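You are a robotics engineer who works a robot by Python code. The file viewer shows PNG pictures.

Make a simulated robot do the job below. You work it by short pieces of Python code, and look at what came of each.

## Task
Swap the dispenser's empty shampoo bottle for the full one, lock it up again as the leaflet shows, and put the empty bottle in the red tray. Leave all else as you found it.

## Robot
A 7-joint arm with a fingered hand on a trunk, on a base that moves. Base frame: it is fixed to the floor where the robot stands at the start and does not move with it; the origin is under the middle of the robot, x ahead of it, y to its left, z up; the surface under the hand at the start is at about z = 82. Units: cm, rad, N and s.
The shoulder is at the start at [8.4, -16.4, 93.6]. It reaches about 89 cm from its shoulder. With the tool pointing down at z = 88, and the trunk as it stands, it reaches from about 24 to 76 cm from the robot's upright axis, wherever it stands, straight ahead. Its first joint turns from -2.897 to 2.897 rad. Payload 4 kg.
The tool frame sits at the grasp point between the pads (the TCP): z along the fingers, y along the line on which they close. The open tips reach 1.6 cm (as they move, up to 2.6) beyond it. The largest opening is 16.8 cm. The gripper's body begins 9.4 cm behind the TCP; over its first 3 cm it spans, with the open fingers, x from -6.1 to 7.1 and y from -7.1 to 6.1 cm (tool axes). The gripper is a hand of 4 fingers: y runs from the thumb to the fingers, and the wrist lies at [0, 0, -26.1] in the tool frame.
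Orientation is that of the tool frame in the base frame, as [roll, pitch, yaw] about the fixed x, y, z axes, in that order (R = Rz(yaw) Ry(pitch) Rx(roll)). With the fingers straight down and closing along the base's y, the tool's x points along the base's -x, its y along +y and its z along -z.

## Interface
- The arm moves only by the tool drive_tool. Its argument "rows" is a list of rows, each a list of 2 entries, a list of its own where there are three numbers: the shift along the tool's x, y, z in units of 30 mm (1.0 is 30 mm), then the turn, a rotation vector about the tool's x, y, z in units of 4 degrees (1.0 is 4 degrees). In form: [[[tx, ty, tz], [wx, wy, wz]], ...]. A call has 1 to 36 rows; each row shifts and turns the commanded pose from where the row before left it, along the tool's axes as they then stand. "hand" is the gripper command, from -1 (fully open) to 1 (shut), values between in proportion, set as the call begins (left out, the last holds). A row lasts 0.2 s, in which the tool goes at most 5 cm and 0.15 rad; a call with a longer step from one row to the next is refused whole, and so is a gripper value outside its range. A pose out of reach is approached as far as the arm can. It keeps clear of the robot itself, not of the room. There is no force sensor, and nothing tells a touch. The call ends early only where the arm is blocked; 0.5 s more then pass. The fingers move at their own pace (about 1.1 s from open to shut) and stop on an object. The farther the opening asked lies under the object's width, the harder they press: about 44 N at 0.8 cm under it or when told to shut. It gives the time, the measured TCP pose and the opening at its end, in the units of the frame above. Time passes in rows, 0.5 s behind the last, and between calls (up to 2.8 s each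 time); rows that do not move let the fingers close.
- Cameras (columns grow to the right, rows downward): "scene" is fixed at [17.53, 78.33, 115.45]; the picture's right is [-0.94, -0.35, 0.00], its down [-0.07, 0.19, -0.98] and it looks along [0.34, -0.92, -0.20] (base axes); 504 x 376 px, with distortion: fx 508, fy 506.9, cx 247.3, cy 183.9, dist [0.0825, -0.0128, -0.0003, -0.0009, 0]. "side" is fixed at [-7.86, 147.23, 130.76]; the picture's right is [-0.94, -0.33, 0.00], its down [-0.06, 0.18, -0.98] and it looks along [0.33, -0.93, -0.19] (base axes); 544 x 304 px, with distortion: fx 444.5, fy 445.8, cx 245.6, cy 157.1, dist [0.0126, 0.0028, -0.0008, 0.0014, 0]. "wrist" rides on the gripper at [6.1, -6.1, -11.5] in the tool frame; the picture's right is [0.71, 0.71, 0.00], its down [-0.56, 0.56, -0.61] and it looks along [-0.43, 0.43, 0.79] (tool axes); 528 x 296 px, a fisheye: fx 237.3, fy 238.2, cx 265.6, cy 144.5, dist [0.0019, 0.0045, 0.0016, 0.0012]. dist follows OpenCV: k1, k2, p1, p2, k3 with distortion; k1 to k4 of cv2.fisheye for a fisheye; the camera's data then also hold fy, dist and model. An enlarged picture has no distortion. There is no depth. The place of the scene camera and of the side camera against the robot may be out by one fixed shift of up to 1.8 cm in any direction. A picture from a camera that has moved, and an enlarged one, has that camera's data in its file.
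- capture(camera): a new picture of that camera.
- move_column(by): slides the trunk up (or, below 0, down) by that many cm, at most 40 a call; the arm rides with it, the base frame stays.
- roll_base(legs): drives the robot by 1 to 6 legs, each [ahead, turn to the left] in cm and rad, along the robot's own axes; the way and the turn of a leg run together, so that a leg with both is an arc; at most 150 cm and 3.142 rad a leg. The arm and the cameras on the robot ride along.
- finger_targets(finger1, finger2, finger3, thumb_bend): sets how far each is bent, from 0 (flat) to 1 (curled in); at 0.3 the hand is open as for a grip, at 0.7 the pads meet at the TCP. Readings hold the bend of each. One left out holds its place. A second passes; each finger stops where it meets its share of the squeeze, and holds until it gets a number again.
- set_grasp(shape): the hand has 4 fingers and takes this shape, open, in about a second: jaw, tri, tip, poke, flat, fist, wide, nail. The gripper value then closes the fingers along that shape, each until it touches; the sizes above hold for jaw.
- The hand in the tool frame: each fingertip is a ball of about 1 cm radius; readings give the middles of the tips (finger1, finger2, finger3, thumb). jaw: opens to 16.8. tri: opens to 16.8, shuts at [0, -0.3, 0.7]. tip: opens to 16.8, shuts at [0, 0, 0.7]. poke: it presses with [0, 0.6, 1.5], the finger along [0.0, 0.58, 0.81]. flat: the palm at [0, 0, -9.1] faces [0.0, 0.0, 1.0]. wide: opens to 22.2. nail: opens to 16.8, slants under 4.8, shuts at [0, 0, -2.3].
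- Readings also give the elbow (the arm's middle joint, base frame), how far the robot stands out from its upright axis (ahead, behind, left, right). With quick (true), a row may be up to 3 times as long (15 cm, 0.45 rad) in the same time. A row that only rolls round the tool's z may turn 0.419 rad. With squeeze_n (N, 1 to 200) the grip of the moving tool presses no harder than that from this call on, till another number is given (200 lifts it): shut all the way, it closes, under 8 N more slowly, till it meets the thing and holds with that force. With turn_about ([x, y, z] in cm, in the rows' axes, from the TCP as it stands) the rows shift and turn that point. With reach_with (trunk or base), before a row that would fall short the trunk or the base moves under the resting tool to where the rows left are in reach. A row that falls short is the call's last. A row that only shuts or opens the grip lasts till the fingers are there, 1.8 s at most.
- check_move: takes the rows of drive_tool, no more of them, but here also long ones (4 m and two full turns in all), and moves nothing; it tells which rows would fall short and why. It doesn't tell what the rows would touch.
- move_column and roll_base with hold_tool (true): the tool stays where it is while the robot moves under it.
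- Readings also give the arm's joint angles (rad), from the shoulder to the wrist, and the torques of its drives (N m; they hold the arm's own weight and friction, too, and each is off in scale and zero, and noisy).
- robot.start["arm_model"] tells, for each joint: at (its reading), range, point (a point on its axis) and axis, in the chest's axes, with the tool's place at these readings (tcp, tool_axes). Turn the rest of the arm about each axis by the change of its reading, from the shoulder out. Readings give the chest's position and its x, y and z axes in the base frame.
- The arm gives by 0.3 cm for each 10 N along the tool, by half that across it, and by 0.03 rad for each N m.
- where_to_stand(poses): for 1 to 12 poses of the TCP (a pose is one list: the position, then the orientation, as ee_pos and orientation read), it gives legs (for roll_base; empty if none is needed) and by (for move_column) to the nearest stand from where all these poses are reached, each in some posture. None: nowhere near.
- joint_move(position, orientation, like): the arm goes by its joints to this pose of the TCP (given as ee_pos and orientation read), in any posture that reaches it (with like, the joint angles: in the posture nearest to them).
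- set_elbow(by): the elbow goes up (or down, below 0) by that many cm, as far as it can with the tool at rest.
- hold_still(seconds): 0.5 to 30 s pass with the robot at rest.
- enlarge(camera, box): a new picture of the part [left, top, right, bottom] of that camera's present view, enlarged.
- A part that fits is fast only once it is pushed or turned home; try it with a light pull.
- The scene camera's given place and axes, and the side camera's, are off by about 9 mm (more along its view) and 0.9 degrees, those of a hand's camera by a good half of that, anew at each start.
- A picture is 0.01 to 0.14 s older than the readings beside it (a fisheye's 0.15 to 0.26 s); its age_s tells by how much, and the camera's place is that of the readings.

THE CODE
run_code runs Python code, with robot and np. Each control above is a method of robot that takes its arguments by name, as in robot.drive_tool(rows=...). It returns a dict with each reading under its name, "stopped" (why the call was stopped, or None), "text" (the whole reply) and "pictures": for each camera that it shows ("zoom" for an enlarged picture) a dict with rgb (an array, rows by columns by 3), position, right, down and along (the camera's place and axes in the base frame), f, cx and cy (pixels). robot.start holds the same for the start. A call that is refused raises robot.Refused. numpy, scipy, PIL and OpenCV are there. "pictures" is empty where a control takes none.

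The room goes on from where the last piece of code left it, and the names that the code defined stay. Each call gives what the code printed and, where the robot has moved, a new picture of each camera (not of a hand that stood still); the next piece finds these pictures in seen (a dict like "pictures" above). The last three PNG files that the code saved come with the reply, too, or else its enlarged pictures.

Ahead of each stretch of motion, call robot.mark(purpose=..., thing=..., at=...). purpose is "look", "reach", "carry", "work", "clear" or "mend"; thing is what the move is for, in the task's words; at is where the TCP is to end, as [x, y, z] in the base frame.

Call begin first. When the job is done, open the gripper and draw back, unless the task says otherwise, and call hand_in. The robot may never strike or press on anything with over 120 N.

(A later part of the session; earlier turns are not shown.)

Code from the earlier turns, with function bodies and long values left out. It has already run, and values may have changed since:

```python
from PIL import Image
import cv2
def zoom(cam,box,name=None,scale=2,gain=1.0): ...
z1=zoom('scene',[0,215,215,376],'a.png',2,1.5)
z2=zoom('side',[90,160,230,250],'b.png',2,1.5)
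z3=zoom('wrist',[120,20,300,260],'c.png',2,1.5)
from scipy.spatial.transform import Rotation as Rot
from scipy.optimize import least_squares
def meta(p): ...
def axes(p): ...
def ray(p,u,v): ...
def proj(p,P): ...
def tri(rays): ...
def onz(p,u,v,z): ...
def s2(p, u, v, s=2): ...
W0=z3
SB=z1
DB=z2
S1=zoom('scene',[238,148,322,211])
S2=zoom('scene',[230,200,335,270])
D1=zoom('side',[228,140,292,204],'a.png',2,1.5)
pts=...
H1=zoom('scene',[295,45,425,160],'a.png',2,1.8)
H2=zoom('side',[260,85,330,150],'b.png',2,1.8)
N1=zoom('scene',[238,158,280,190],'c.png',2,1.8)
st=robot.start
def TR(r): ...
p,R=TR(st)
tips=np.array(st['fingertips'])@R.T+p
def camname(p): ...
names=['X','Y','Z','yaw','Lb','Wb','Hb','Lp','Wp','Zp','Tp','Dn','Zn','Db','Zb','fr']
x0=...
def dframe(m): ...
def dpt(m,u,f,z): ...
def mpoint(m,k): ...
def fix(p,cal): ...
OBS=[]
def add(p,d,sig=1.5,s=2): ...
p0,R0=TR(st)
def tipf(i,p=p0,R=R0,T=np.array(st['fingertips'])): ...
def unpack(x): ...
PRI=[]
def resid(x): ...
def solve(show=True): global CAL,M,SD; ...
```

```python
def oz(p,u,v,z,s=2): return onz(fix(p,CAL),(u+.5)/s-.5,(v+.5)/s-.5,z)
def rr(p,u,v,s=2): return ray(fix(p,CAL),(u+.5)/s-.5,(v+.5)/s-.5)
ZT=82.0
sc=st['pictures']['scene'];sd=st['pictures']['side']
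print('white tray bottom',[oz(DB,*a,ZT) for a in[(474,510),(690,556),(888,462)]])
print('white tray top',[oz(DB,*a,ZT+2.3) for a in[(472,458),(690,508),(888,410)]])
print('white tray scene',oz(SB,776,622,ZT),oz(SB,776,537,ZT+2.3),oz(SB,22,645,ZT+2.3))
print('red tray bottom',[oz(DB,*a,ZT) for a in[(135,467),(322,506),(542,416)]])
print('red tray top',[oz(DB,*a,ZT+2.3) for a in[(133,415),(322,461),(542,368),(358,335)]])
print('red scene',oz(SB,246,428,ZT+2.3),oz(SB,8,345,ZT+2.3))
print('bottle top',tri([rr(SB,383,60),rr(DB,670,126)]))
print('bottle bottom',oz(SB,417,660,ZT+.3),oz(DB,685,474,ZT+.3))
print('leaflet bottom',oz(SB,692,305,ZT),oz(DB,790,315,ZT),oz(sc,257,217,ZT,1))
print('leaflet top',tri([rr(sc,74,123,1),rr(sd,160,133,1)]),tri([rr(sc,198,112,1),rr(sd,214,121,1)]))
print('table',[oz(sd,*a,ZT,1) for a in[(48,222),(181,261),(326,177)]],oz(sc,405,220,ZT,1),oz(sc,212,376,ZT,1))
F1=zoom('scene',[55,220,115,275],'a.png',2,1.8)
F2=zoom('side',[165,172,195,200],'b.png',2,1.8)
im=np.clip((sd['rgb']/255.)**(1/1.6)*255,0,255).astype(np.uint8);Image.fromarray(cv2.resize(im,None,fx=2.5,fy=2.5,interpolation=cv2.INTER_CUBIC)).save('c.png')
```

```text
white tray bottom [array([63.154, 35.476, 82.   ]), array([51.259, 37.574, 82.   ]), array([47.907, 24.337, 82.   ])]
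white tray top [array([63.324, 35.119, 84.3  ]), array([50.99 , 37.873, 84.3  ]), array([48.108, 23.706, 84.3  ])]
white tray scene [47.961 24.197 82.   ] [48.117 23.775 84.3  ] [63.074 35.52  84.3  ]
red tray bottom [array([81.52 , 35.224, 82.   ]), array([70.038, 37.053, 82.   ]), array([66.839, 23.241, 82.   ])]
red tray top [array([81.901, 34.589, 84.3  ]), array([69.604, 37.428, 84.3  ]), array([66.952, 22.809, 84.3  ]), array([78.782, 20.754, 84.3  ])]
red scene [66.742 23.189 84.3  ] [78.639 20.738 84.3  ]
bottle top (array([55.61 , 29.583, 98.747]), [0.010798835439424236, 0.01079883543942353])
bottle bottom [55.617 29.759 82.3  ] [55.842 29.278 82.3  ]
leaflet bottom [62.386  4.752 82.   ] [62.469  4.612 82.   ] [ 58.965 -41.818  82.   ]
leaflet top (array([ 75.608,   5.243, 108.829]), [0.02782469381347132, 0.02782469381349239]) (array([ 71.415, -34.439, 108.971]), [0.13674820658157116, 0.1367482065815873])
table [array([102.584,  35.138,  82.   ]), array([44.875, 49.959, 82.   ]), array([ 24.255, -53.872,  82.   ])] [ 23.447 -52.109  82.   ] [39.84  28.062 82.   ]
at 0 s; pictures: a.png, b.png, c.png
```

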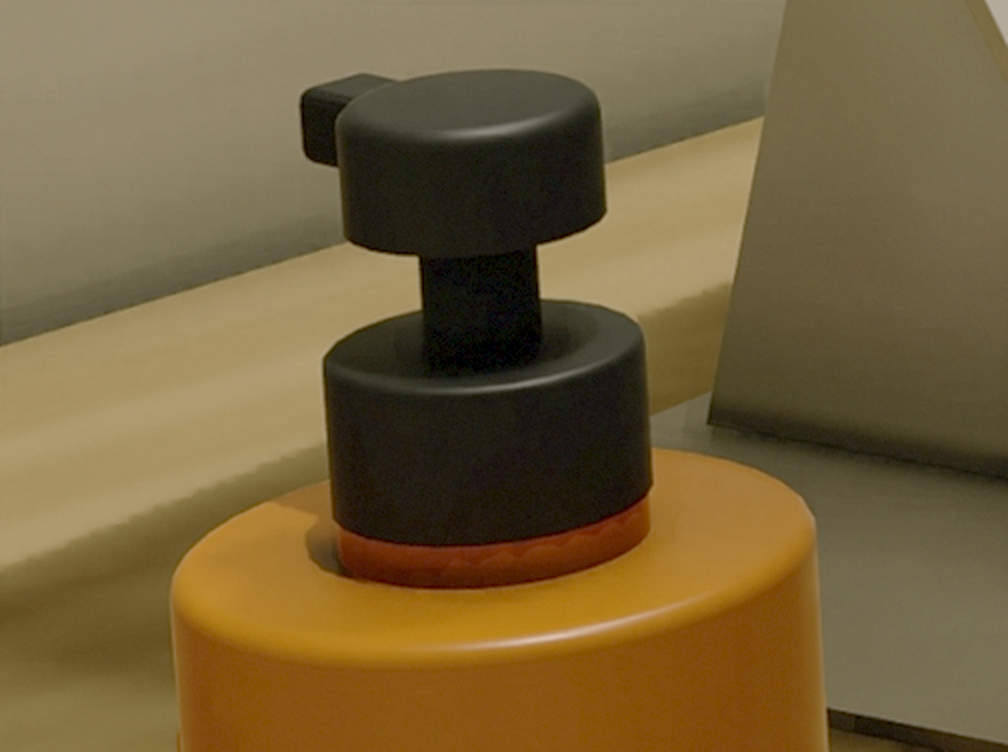

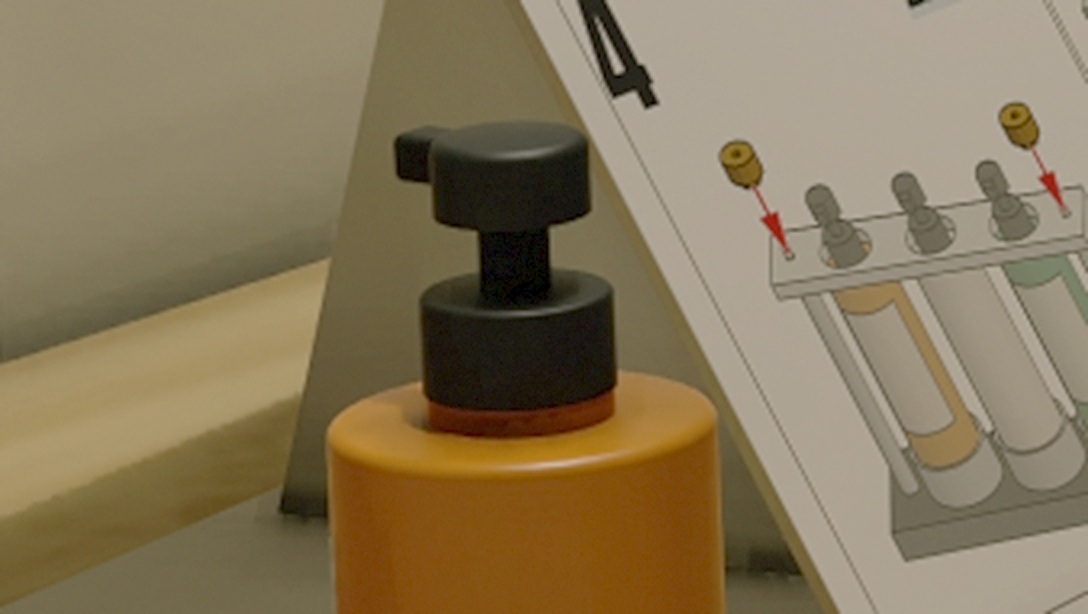

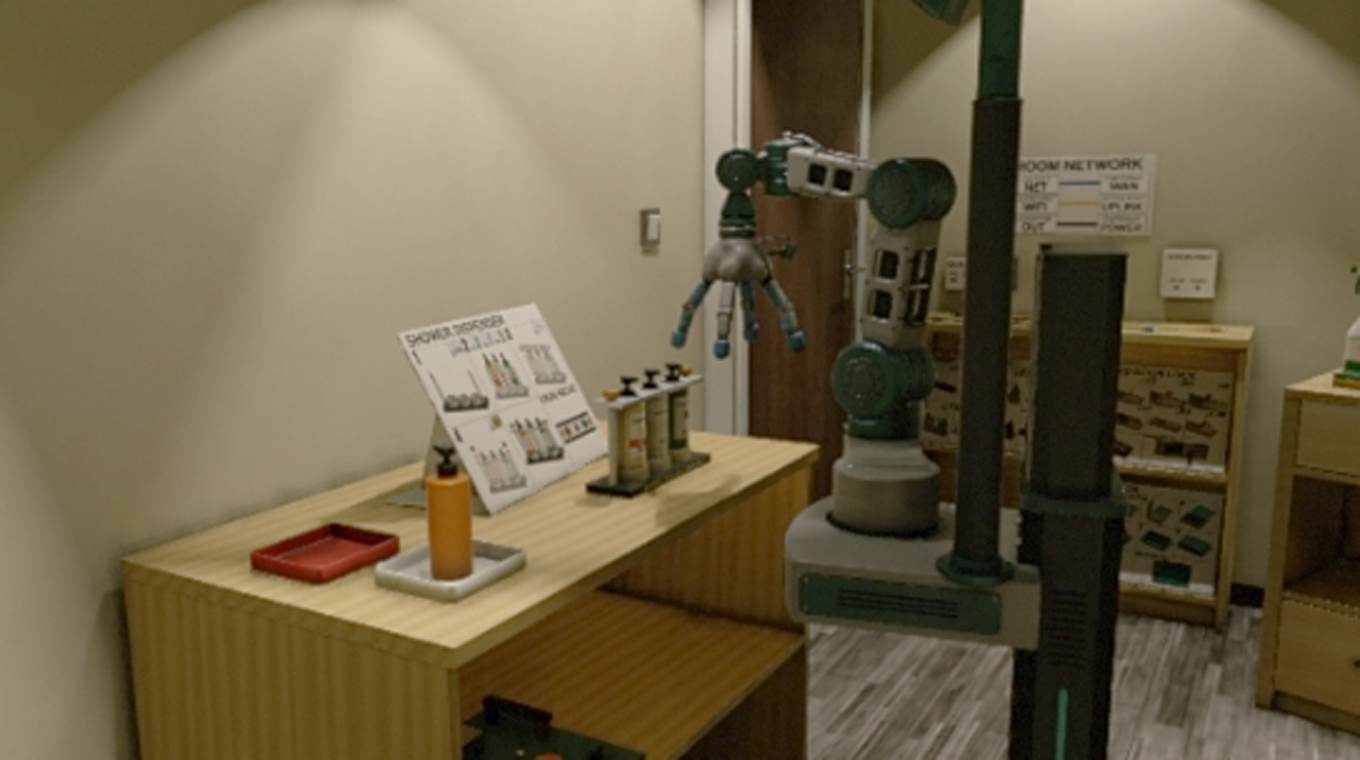

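```python
from scipy.spatial.transform import Slerp
D=np.deg2rad
def Rd(psi): return Rot.from_euler('z',psi,degrees=True).as_matrix()@np.diag([-1.,1,-1])
def psi_of(R): return np.degrees(np.arctan2(R[1,1],R[0,1]))-90
CMD={'p':np.array([31.68,-22.17,105.4]),'R':Rd(0),'psi':0.}
LOG=[]
def torows(poses,p=None,R=None):
    p=CMD['p'] if p is None else p;R=CMD['R'] if R is None else R;rows=[]
    for q,Q in poses:
        rows.append([list(map(float,R.T@(q-p)/3.)),list(map(float,Rot.from_matrix(R.T@Q).as_rotvec()/D(4)))]);p,R=q,Q
    return rows
def chk(p,psi,R=None):
    n=4;ps=[(CMD['p']+(np.array(p)-CMD['p'])*i/n,Rd(CMD['psi']+(psi-CMD['psi'])*i/n)) for i in range(1,n+1)]
    if R is not None: ps[-1]=(ps[-1][0],R)
    print(p,psi,robot.check_move(rows=torows(ps))['text'])
chk([48.7,-11.3,99.3],-150);chk([48.7,-11.3,99.3],-50);chk([43.6,-34.5,99.3],-150);chk([43.6,-34.5,99.3],-50)
chk([55.6,29.6,94],0);chk([55.6,29.6,110],0);chk([74,29,94],-60);chk([72,27,94],-60);chk([72,27,99],-60);chk([44,7,84],-57);chk([47.7,-15.8,112],-57)
```

```text
[48.7, -11.3, 99.3] -150 every row is in reach
fingertips at the last pose, as now bent (base frame): [[56.8, -6.7, 98.6], [53.3, -19.4, 98.6], [40.6, -16.0, 98.6], [44.0, -3.2, 98.6]]
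[48.7, -11.3, 99.3] -50 every row is in reach
fingertips at the last pose, as now bent (base frame): [[42.7, -4.2, 98.6], [55.8, -5.3, 98.6], [54.7, -18.4, 98.6], [41.6, -17.3, 98.6]]
[43.6, -34.5, 99.3] -150 every row is in reach
fingertips at the last pose, as now bent (base frame): [[51.6, -29.9, 98.6], [48.2, -42.6, 98.6], [35.5, -39.2, 98.6], [38.9, -26.5, 98.6]]
[43.6, -34.5, 99.3] -50 every row is in reach
fingertips at the last pose, as now bent (base frame): [[37.6, -27.4, 98.6], [50.7, -28.5, 98.6], [49.6, -41.6, 98.6], [36.5, -40.5, 98.6]]
[55.6, 29.6, 94] 0 every row is in reach
fingertips at the last pose, as now bent (base frame): [[46.3, 29.6, 93.3], [55.6, 38.9, 93.3], [64.9, 29.6, 93.3], [55.6, 20.3, 93.3]]
[55.6, 29.6, 110] 0 every row is in reach
fingertips at the last pose, as now bent (base frame): [[46.3, 29.6, 109.3], [55.6, 38.9, 109.3], [64.9, 29.6, 109.3], [55.6, 20.3, 109.3]]
[74, 29, 94] -60 would fall short: row 4 (row 4: the arm can't take that pose from this posture; short by 6.5 cm and 0.105 rad; no clear posture reaches the last pose from here; it does with the base 10.0 cm ahead and 0.0 to the left; it does with the tool turned by [0.122, -0.227, 0.0] rad about the base axes; with reach_with the robot looks for a place from which the rows are in reach)
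fingertips at the last pose, as now bent (base frame): [[69.4, 37.0, 93.3], [82.1, 33.6, 93.3], [78.7, 20.9, 93.3], [66.0, 24.3, 93.3]]
[72, 27, 94] -60 would fall short: row 4 (row 4: the arm can't take that pose from this posture; short by 3.1 cm and 0.052 rad; no clear posture reaches the last pose from here; it does with the base 10.0 cm ahead and 0.0 to the left; it does with the tool turned by [0.122, -0.227, 0.0] rad about the base axes; with reach_with the robot looks for a place from which the rows are in reach)
fingertips at the last pose, as now bent (base frame): [[67.3, 35.0, 93.3], [80.1, 31.6, 93.3], [76.6, 18.9, 93.3], [63.9, 22.3, 93.3]]
[72, 27, 99] -60 would fall short: row 4 (row 4: the arm can't take that pose from this posture; short by 5.8 cm and 0.105 rad; no clear posture reaches the last pose from here; it does with the base 10.0 cm ahead and 0.0 to the left; it does with the tool turned by [0.122, -0.227, 0.0] rad about the base axes; with reach_with the robot looks for a place from which the rows are in reach)
fingertips at the last pose, as now bent (base frame): [[67.3, 35.0, 98.3], [80.1, 31.6, 98.3], [76.6, 18.9, 98.3], [63.9, 22.3, 98.3]]
[44, 7, 84] -57 every row is in reach
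fingertips at the last pose, as now bent (base frame): [[38.9, 14.8, 83.3], [51.8, 12.1, 83.3], [49.1, -0.8, 83.3], [36.2, 1.9, 83.3]]
[47.7, -15.8, 112] -57 every row is in reach
fingertips at the last pose, as now bent (base frame): [[42.6, -8.0, 111.3], [55.5, -10.7, 111.3], [52.8, -23.6, 111.3], [39.9, -20.9, 111.3]]
at 0 s; pictures: scene, wrist, side
```

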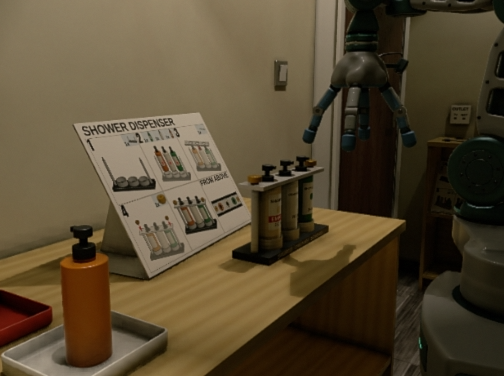

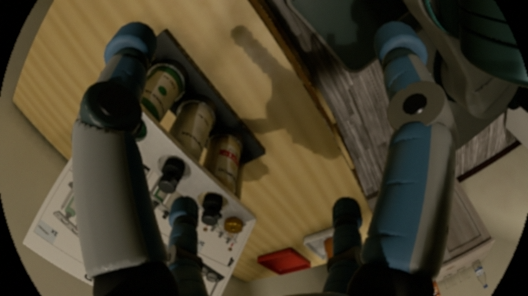

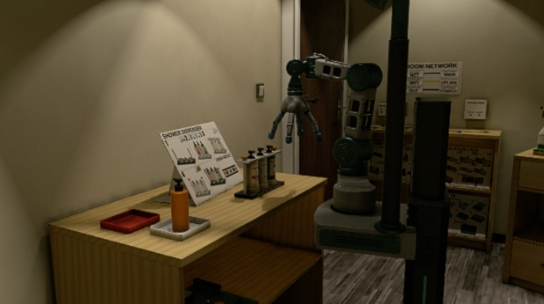

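```python
def show(r):
    print('t',r['time'],'pos',r['ee_pos'],'psi',round(psi_of(TR(r)[1]),2),'ori',r['orientation'],'w',r['gripper_width'],'stopped',r['stopped'])
    print('  tips',r['fingertips'],'bend',r['bend']);print('  q',r['joint angles'],'tau',r['joint torques'],'trunk',r['trunk travel left (down, up)'])
    LOG.append({k:v for k,v in r.items() if k!='pictures'})
robot.mark(purpose='reach',thing='left thumb nut',at=[48.7,-11.3,99.3])
r=robot.set_grasp(shape='tip');show(r);print(r['text'])
H3=zoom('scene',[270,45,450,180],'a.png',2,1.8)
```

```text
t 0.9 pos [31.63, -22.18, 105.33] psi 0.03 ori [3.141, 0.001, -3.141] w 16.78 stopped None
  tips [[12.0, -0.07, -0.83], [-0.02, 9.31, 0.7], [-12.02, -0.03, -0.99], [-0.06, -9.23, 0.65]] bend [0.08, 0.3, 0.08, 0.3]
  q [1.422, -0.976, -0.267, 1.838, -0.702, 1.571, -1.316] tau [-0.43, -0.11, -4.54, -6.61, -0.11, 0.08, -0.09] trunk [-50.0, 9.0]
time: 0.9
ee_pos: [31.63, -22.18, 105.33]
orientation: [3.141, 0.001, -3.141]
gripper_width: 16.78
shape: tip
bend: [0.08, 0.3, 0.08, 0.3]
fingertips: [[12.0, -0.07, -0.83], [-0.02, 9.31, 0.7], [-12.02, -0.03, -0.99], [-0.06, -9.23, 0.65]]
joint angles: [1.422, -0.976, -0.267, 1.838, -0.702, 1.571, -1.316]
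joint torques: [-0.43, -0.11, -4.54, -6.61, -0.11, 0.08, -0.09]
elbow: [5.34, -14.99, 127.83]
trunk travel left (down, up): [-50.0, 9.0]
robot x, y, heading: [-0.46, 0.19, 0.003]
stands out: [45.0, 25.5, 26.7, 32.7]
chest position: [0.05, 0.02, 101.71]
chest axes: [[1.0, 0.0, 0.0], [0.0, 1.0, 0.0001], [0.0, -0.0001, 1.0]]
at 1 s; pictures: scene, wrist, side, a.png
```

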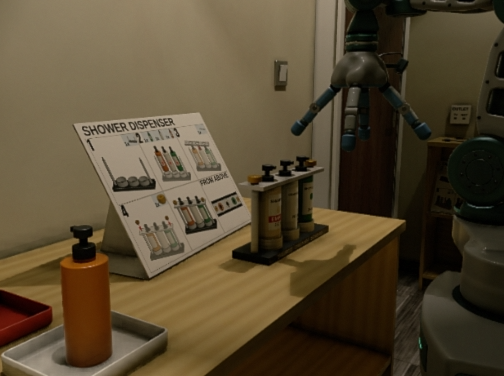

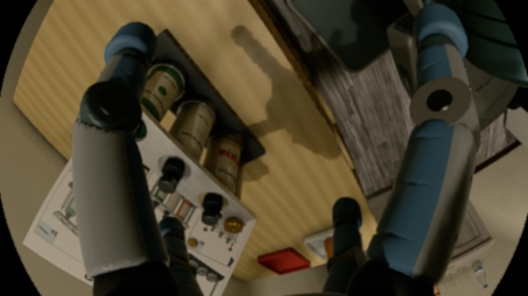

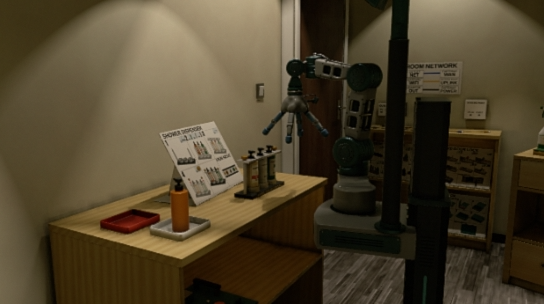

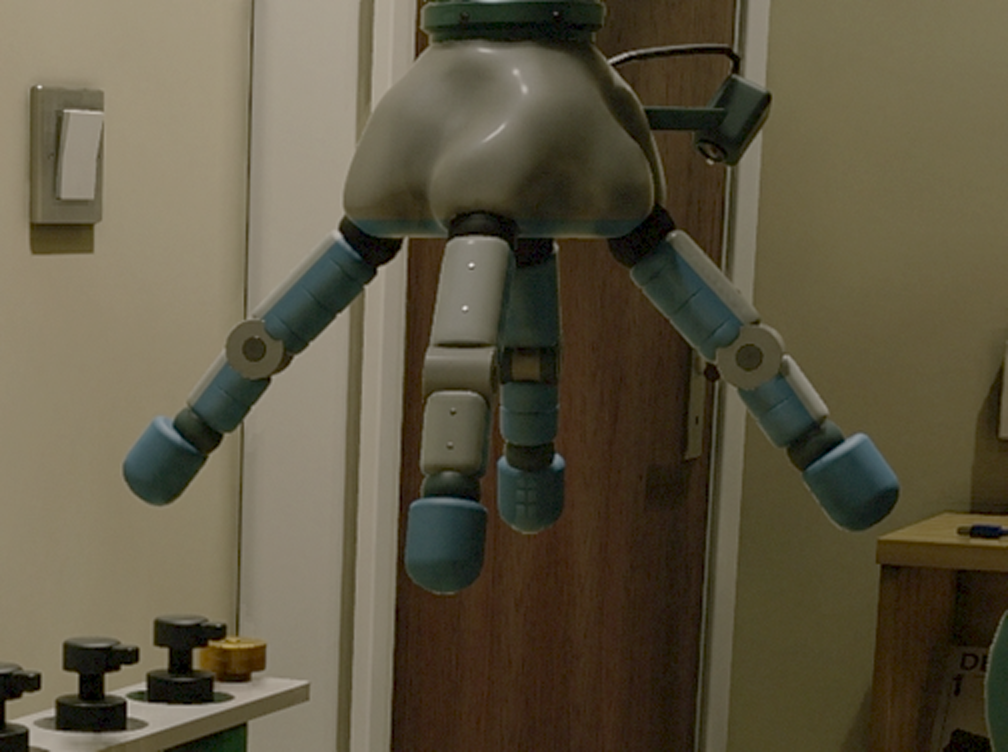

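```python
def plan(wps,v=4.2,w=8.0,blend=3.0,acc=0.4,vend=None):
    """wps: list of (x,y,z,psi); smooth rows with rounded corners and eased ends"""
    P=[np.r_[CMD['p'],CMD['psi']]]+[np.array(a,float) for a in wps]
    pts=[P[0]]
    for i in range(1,len(P)-1):
        a,b,c=P[i-1],P[i],P[i+1]
        l1=max(np.linalg.norm((b-a)[:3]),1e-6);l2=max(np.linalg.norm((c-b)[:3]),1e-6)
        s=b+(a-b)*min(.45,blend/l1);e=b+(c-b)*min(.45,blend/l2)
        pts+=[(1-t)**2*s+2*t*(1-t)*b+t*t*e for t in np.linspace(0,1,12)]
    pts.append(P[-1]);pts=np.array(pts);d=np.diff(pts,axis=0)
    L=np.r_[0,np.cumsum(np.maximum(np.linalg.norm(d[:,:3],axis=1)/v,abs(d[:,3])/w))];T=L[-1]
    n=1
    while True:
        k=np.arange(n);sp=np.minimum(1,np.minimum(acc*(k+1),(vend or acc)*(n-k)))
        if sp.sum()>=T-1e-9:break
        n+=1
    s=np.cumsum(sp)/sp.sum()*T
    return np.array([[np.interp(x,L,pts[:,j]) for j in range(4)] for x in s])
def run(Q,pre=0,post=0,quiet=False,**kw):
    Q=list(Q);Q=[np.r_[CMD['p'],CMD['psi']]]*pre+Q+[Q[-1]]*post
    for i in range(0,len(Q),36):
        part=Q[i:i+36]
        r=robot.drive_tool(rows=torows([(q[:3],Rd(q[3])) for q in part]),**kw);kw.pop('hand',None)
        CMD.update(p=np.array(part[-1][:3]),psi=float(part[-1][3]),R=Rd(part[-1][3]))
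        if r['stopped']: print('STOPPED',r['text']);break
    if not quiet: show(r);print('  cmd',CMD['p'],CMD['psi'],'err',np.array(r['ee_pos'])-CMD['p'],'rows',len(Q))
    else: LOG.append({k:v for k,v in r.items() if k!='pictures'})
    return r
def go(wps,v=4.2,w=8.0,blend=3.0,acc=0.4,vend=None,**kw): return run(plan(wps,v,w,blend,acc,vend),**kw)
def hv(wd): return float(1-2*wd/16.8)
robot.mark(purpose='reach',thing='left thumb nut',at=[48.7,-11.3,103.5])
r=go([(47.5,-12,105,-135),(48.73,-11.31,103.3,-150)],hand=hv(4.4))
rA=r
A1=zoom('scene',[225,115,305,200],'a.png',2,1.8)
A2=zoom('wrist',[190,70,340,220],'b.png',2,1.6)
A3=zoom('side',[228,120,284,170],'c.png',2,1.8)
```

```text
t 5.5 pos [48.76, -11.2, 103.24] psi -150.15 ori [-3.138, 0.002, 0.521] w 4.47 stopped None
  tips [[12.43, 0.05, -1.33], [0.03, 3.06, 0.74], [-12.39, -0.06, -1.4], [0.09, -3.25, 0.61]] bend [0.04, 0.6, 0.04, 0.59]
  q [0.63, -0.578, -0.11, 1.759, -0.003, 1.497, 1.002] tau [-0.08, 0.21, -7.31, -6.87, -0.18, 0.03, -0.07] trunk [-50.0, 9.0]
  cmd [ 48.73 -11.31 103.3 ] -150.0 err [ 0.03  0.11 -0.06] rows 21
at 6 s; pictures: scene, wrist, side, a.png, b.png, c.png
```

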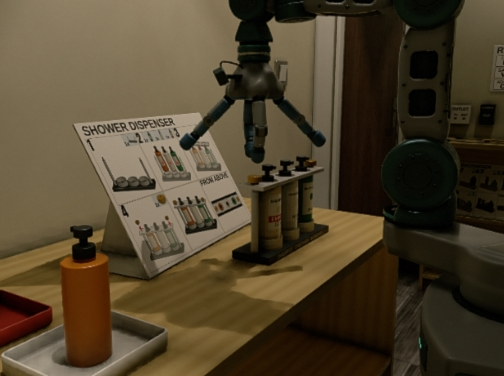

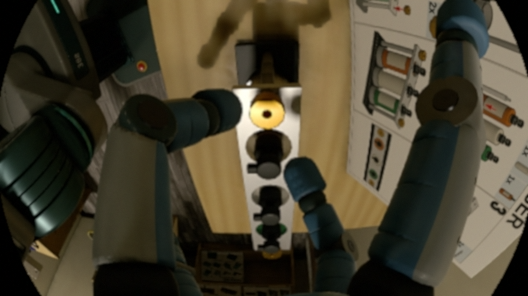

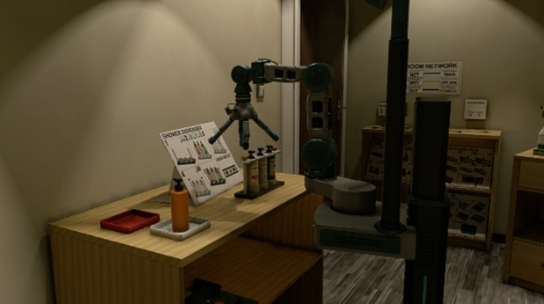

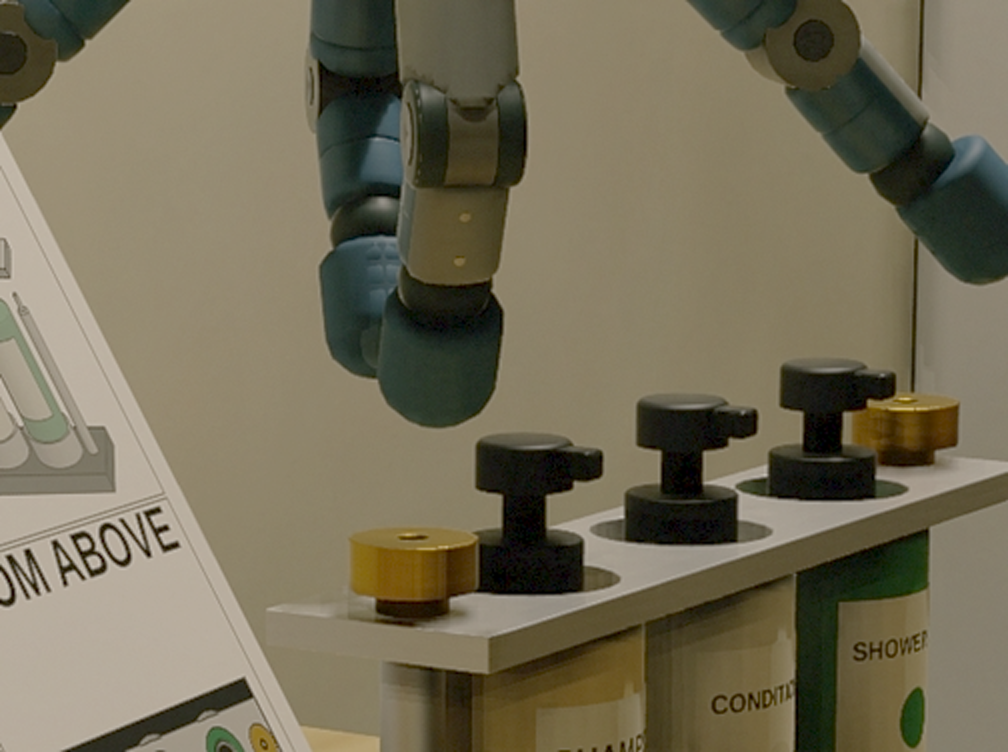

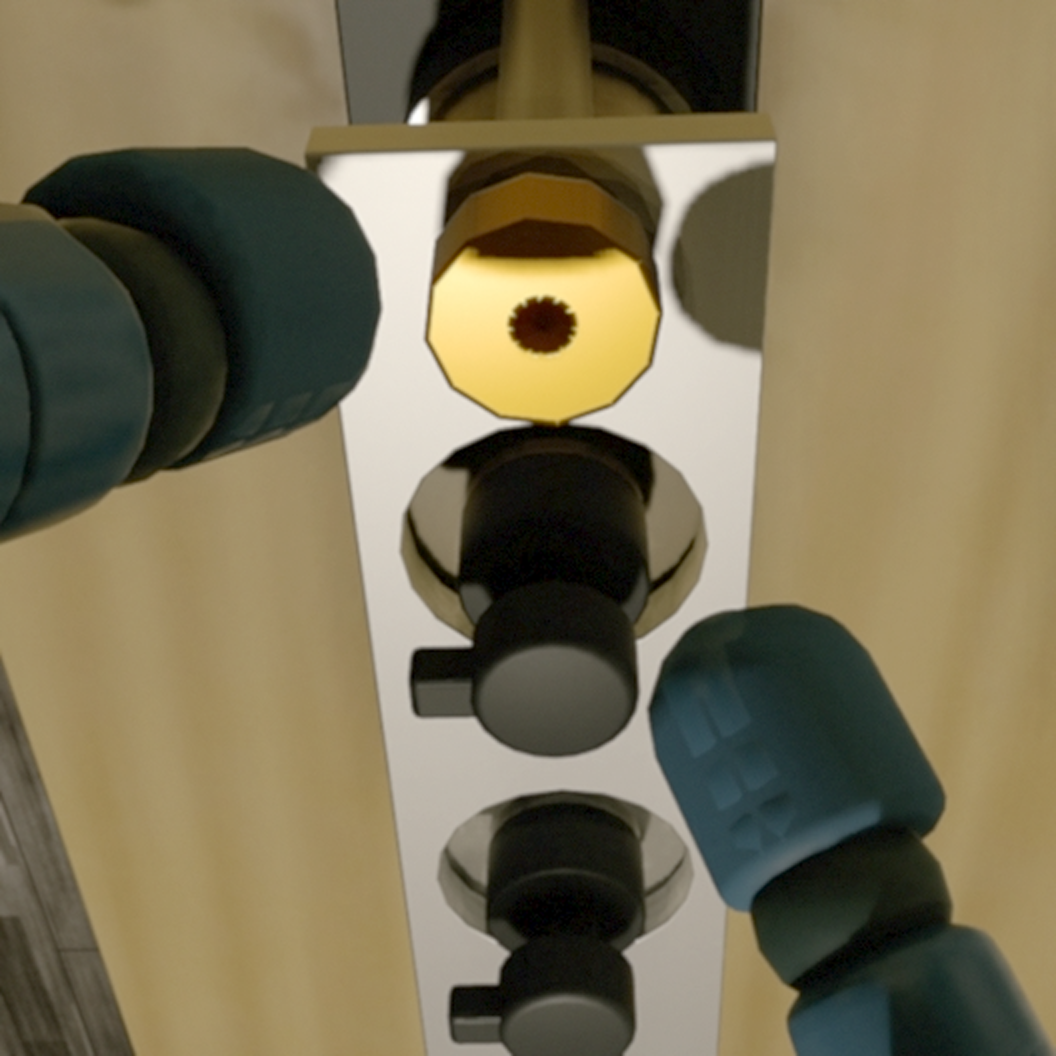

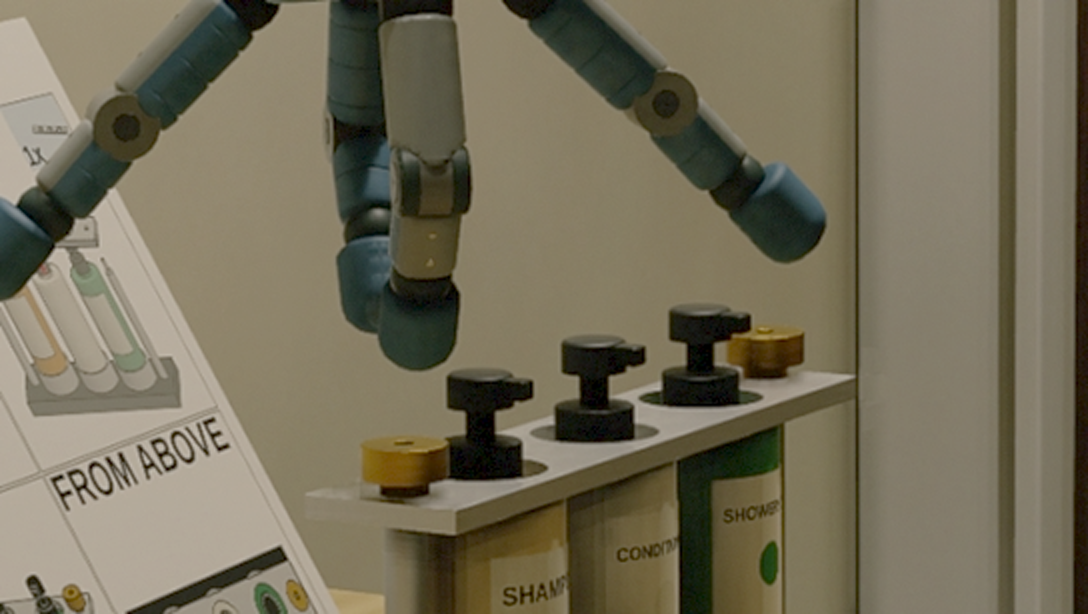

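```python
add(A2,{'nut L':(543,325),'plate FL t':(307,156),'plate FL b':(313,128),'plate BL t':(776,140),'plate BL b':(770,114),'pump 1':(555,699),'pump 2':(568,1028)},3)
pA,RA=TR(rA);TA=np.array(rA['fingertips'])
A4=zoom('wrist',[220,20,320,120],'a.png',2,1.6)
A5=zoom('wrist',[235,200,315,280],'b.png',2,1.8)
solve()
for k in['nut L','nut R']:print(k,mpoint(M,k))
for P in (A1,A3):
    print(proj(fix(P,CAL),TA@RA.T+pA)*2+.5)
print(proj(fix(A2,CAL),TA@RA.T+pA)*2+.5)
for k in['base FL t','base BL t','base FL b','base BL b']:print(k,proj(fix(A4,CAL),mpoint(M,k))*2+.5)
for k in['plate FR t','plate BR t','nut R','pump 3','pump 2']:print(k,proj(fix(A5,CAL),mpoint(M,k))*2+.5)
```

```text
{'X': (46.096, 0.06), 'Y': (-23.125, 0.05), 'Z': (82.081, 0.12), 'yaw': (-0.22, 0.0), 'Lb': (26.661, 0.18), 'Wb': (8.395, 0.05), 'Hb': (1.471, 0.03), 'Lp': (26.422, 0.19), 'Wp': (5.551, 0.04), 'Zp': (14.847, 0.08), 'Tp': (0.755, 0.03), 'Dn': (11.767, 0.09), 'Zn': (16.482, 0.08), 'Db': (7.158, 0.06), 'Zb': (17.926, 0.09), 'fr': (0.174, 0.07)}
{'scene': array([ 0.332, -0.227,  0.623, -0.008, -0.001, -0.001]), 'side': array([-0.037,  0.263,  0.415, -0.003,  0.002, -0.017]), 'wrist': array([-0.025, -0.705,  0.264,  0.001,  0.003,  0.005]), 'shift': array([-0.242, -0.936, -0.198])}
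rms 0.5936165969269344 []
nut L [ 48.664 -11.642  98.563]
nut R [ 43.527 -34.608  98.563]
[[-198.608  269.468]
 [ 375.448  336.59 ]
 [ 975.718  240.919]
 [ 425.413  369.924]]
[[ -9.092 271.088]
 [376.059 303.822]
 [783.615 232.384]
 [410.104 331.287]]
[[2339.697 -658.174]
 [ 750.071  664.528]
 [-208.885 1189.676]
 [ 275.681  282.269]]
base FL t [[181.576 329.793]]
base BL t [[813.985 303.347]]
base FL b [[194.089 300.849]]
base BL b [[802.185 275.152]]
plate FR t [[293.259 598.06 ]]
plate BR t [[702.456 593.531]]
nut R [[497.087 666.008]]
pump 3 [[490.568 597.678]]
pump 2 [[473.436 220.657]]
at 6 s; pictures: a.png, b.png
```

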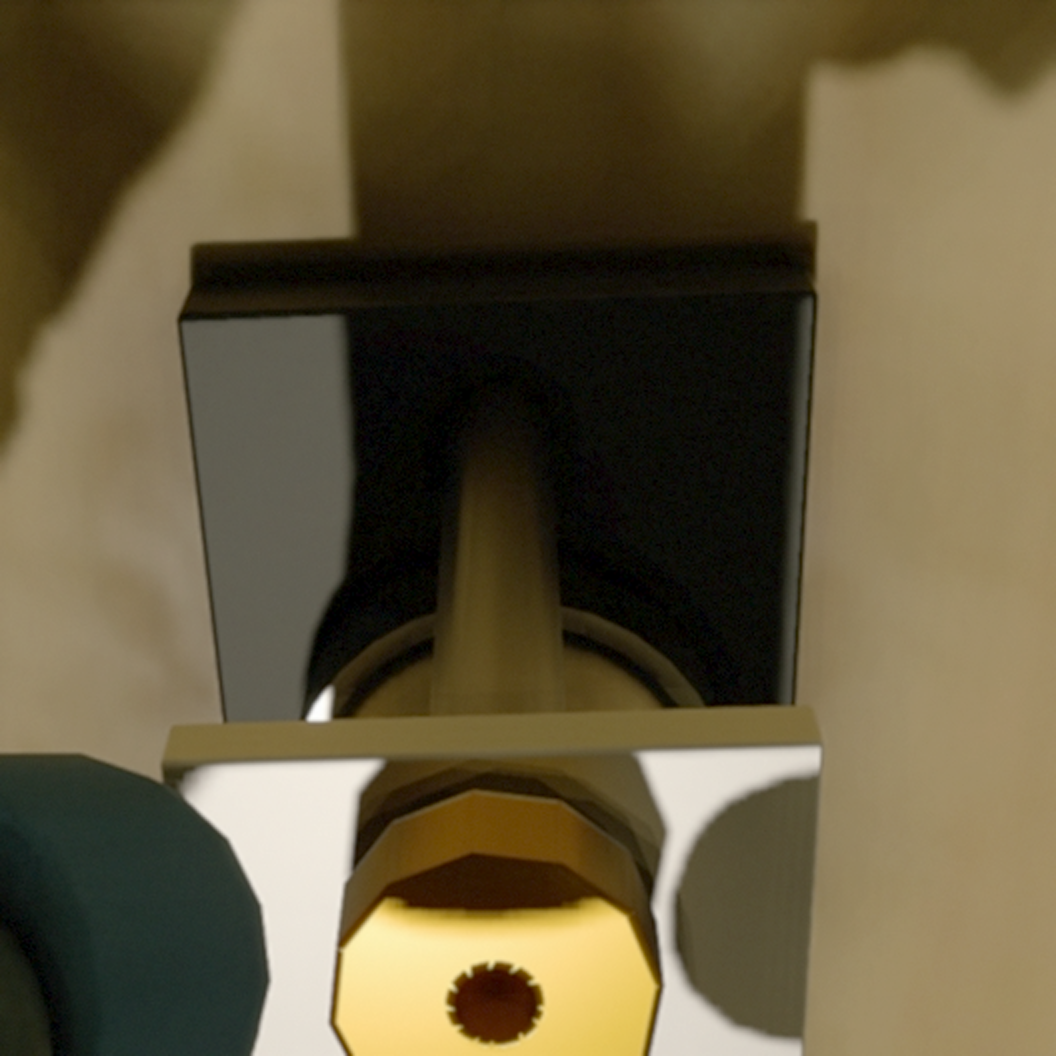

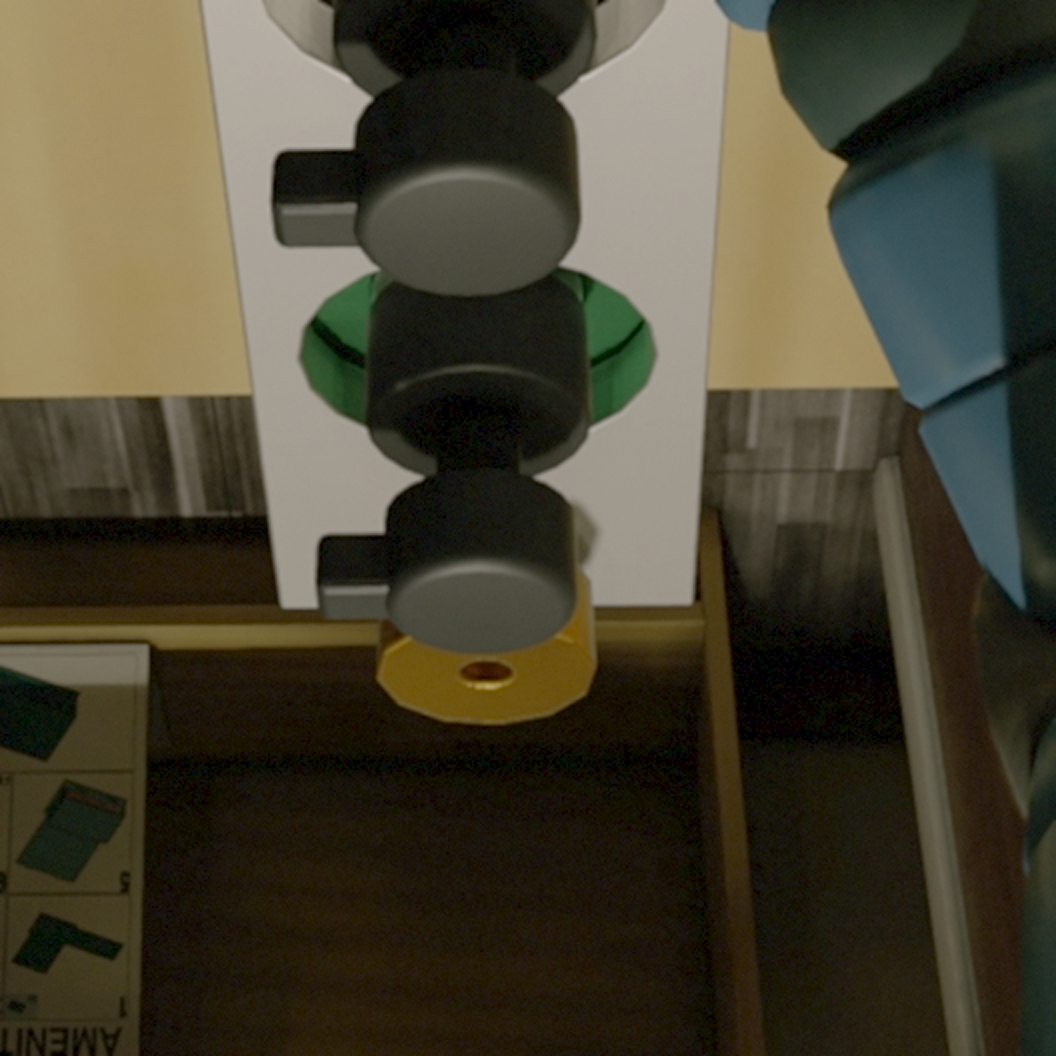

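```python
add(A4,{'base FL t':(180,321),'base BL t':(816,291),'base FL b':(192,287)},4)
add(A5,{'plate FR t':(281,608),'plate BR t':(695,605),'nut R':(487,675),'pump 3':(481,607),'pump 2':(468,232)},4)
add(A1,{tipf(3,pA,RA,TA):(438,371),tipf(1,pA,RA,TA):(379,327)},5)
add(A3,{tipf(3,pA,RA,TA):(417,331),tipf(1,pA,RA,TA):(376,298),tipf(2,pA,RA,TA):(788,226)},4)
add(A2,{tipf(3,pA,RA,TA):(262,272),tipf(1,pA,RA,TA):(758,700)},18)
# a small error of its own for each reading of the hand's pose
def wkey(p): return tuple(np.round(p['position'],2))
def fix(p,cal):
    cn=camname(p);c=cal[cn].copy();q=dict(p);A=axes(p)
    if cn=='wrist' and wkey(p) in cal: c=c+cal[wkey(p)]
    Rm=Rot.from_rotvec(c[3:]).as_matrix()
    q['position']=np.array(p['position'])+A.T@c[:3]+(cal['shift'] if cn!='wrist' else 0)
    q['right'],q['down'],q['along']=Rm@A
    return q
def wkeys(): return sorted({wkey(o[0]) for o in OBS if camname(o[0])=='wrist'})
def unpack(x):
    m=dict(zip(names,x[:len(names)]));y=x[len(names):]
    c={'scene':y[:6],'side':y[6:12],'wrist':y[12:18],'shift':y[18:21]}
    for i,k in enumerate(WK): c[k]=y[21+6*i:27+6*i]
    return m,c
def resid(x):
    m,cal=unpack(x);r=[];cache={}
    for p,k,u,v,s in OBS:
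        if id(p) not in cache: cache[id(p)]=fix(p,cal)
        r+=list((proj(cache[id(p)],mpoint(m,k))[0]-[u,v])/s)
    for c,sp,sr in(('scene',.6,.01),('side',.6,.01),('wrist',.35,.006)):
        r+=list(cal[c][:3]/(sp*np.array([1,1,1.6])))+list(cal[c][3:]/sr)
    r+=list(cal['shift']/.8)+[(m['fr']-.15)/.15]
    for k in WK: r+=list(cal[k][:3]/.06)+list(cal[k][3:]/.002)
    for f in PRI: r+=list(np.atleast_1d(f(m)))
    return np.array(r)
def solve(show=True):
    global M,CAL,SD,WK
    WK=wkeys()
    xx=np.r_[[M.get(n,x0[n]) for n in names],CAL['scene'],CAL['side'],CAL['wrist'],CAL['shift'],np.zeros(6*len(WK))]
    s=least_squares(resid,xx,loss='soft_l1',f_scale=2,x_scale='jac',max_nfev=40);M,CAL=unpack(s.x)
    SD=np.sqrt(np.diag(np.linalg.inv(s.jac.T@s.jac)))
    if show:
        print({k:(round(float(v),3),round(float(e),2)) for (k,v),e in zip(M.items(),SD)});print({k:CAL[k] for k in('scene','side','wrist','shift')})
        rr_=resid(s.x)[:2*len(OBS)].reshape(-1,2);print('rms',rr_.std(),[(camname(o[0]),o[1] if isinstance(o[1],str) else 'fn',np.round(e,1)) for o,e in zip(OBS,rr_) if abs(e).max()>2])
solve()
for k in['nut L','nut R']:print(k,mpoint(M,k))
# the nut's corners
c=mpoint(M,'nut L')
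for u,v in[(428,340),(453,389),(503,418),(615,403),(651,363),(660,311),(533,220)]:
    q=oz(A2,u,v,c[2])-c;print(np.hypot(*q[:2]).round(3),np.degrees(np.arctan2(q[1],q[0])).round(1)%30)
```

```text
{'X': (46.163, 0.05), 'Y': (-23.062, 0.07), 'Z': (81.943, 0.09), 'yaw': (-0.221, 0.0), 'Lb': (26.832, 0.13), 'Wb': (8.429, 0.04), 'Hb': (1.478, 0.03), 'Lp': (26.504, 0.13), 'Wp': (5.556, 0.03), 'Zp': (14.93, 0.06), 'Tp': (0.764, 0.03), 'Dn': (11.815, 0.06), 'Zn': (16.564, 0.06), 'Db': (7.204, 0.05), 'Zb': (18.007, 0.06), 'fr': (0.217, 0.05)}
{'scene': array([ 0.303, -0.249,  0.545, -0.007, -0.001, -0.001]), 'side': array([-0.072,  0.311, -0.044, -0.003,  0.002, -0.017]), 'wrist': array([-0.021, -0.793,  0.296,  0.002,  0.001,  0.006]), 'shift': array([-0.26 , -0.447, -0.169])}
rms 0.63132963632175 []
nut L [ 48.749 -11.533  98.507]
nut R [ 43.576 -34.59   98.507]
1.359 24.69999999999999
1.399 25.30000000000001
1.398 25.099999999999994
1.388 23.599999999999994
1.37 22.799999999999997
1.349 22.8
1.325 20.400000000000006
at 6 s; pictures: none, as the robot has not moved
```

```python
robot.mark(purpose='reach',thing='left thumb nut',at=[48.75,-11.55,98.85])
r=robot.finger_targets(finger3=0.35);show(r)
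```

```text
t 6.8 pos [48.74, -11.2, 103.26] psi -150.04 ori [-3.137, 0.004, 0.523] w 11.45 stopped None
  tips [[12.43, 0.05, -1.33], [0.03, 3.06, 0.74], [-9.24, 0.0, 0.5], [0.09, -3.25, 0.61]] bend [0.04, 0.6, 0.3, 0.59]
  q [0.63, -0.576, -0.112, 1.759, -0.01, 1.497, 1.004] tau [-0.38, -0.1, -6.75, -7.01, -0.09, 0.07, -0.08] trunk [-50.0, 9.0]
at 7 s; pictures: scene, wrist, side
```

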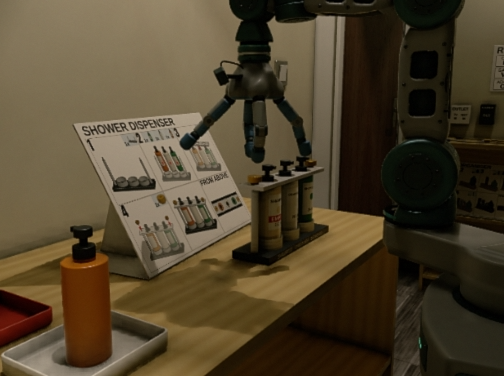

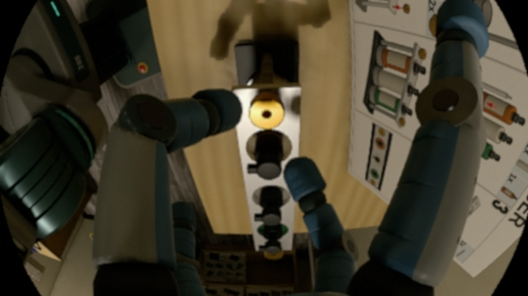

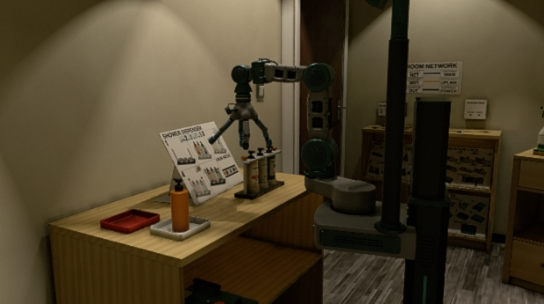

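```python
r=go([(48.73,-11.62,98.92,-150)],v=2.0,squeeze_n=15)
def views(box=(235,140,300,190),wb=(190,70,340,220),side=None):
    a=zoom('scene',list(box),'a.png',2,1.8);b=zoom('wrist',list(wb),'b.png',2,1.6)
    return a,b
B1,B2=views()
rB=r
```

```text
t 8.0 pos [48.79, -11.49, 98.78] psi -150.03 ori [-3.139, 0.004, 0.523] w 11.45 stopped None
  tips [[12.43, 0.05, -1.33], [0.03, 3.06, 0.74], [-8.25, -0.02, 0.75], [0.09, -3.25, 0.61]] bend [0.04, 0.6, 0.35, 0.59]
  q [0.675, -0.634, -0.087, 1.892, -0.002, 1.342, 1.009] tau [0.22, 0.2, -7.55, -6.75, -0.19, 0.04, -0.07] trunk [-50.0, 9.0]
  cmd [ 48.73 -11.62  98.92] -150.0 err [ 0.06  0.13 -0.14] rows 4
at 8 s; pictures: scene, wrist, side, a.png, b.png
```

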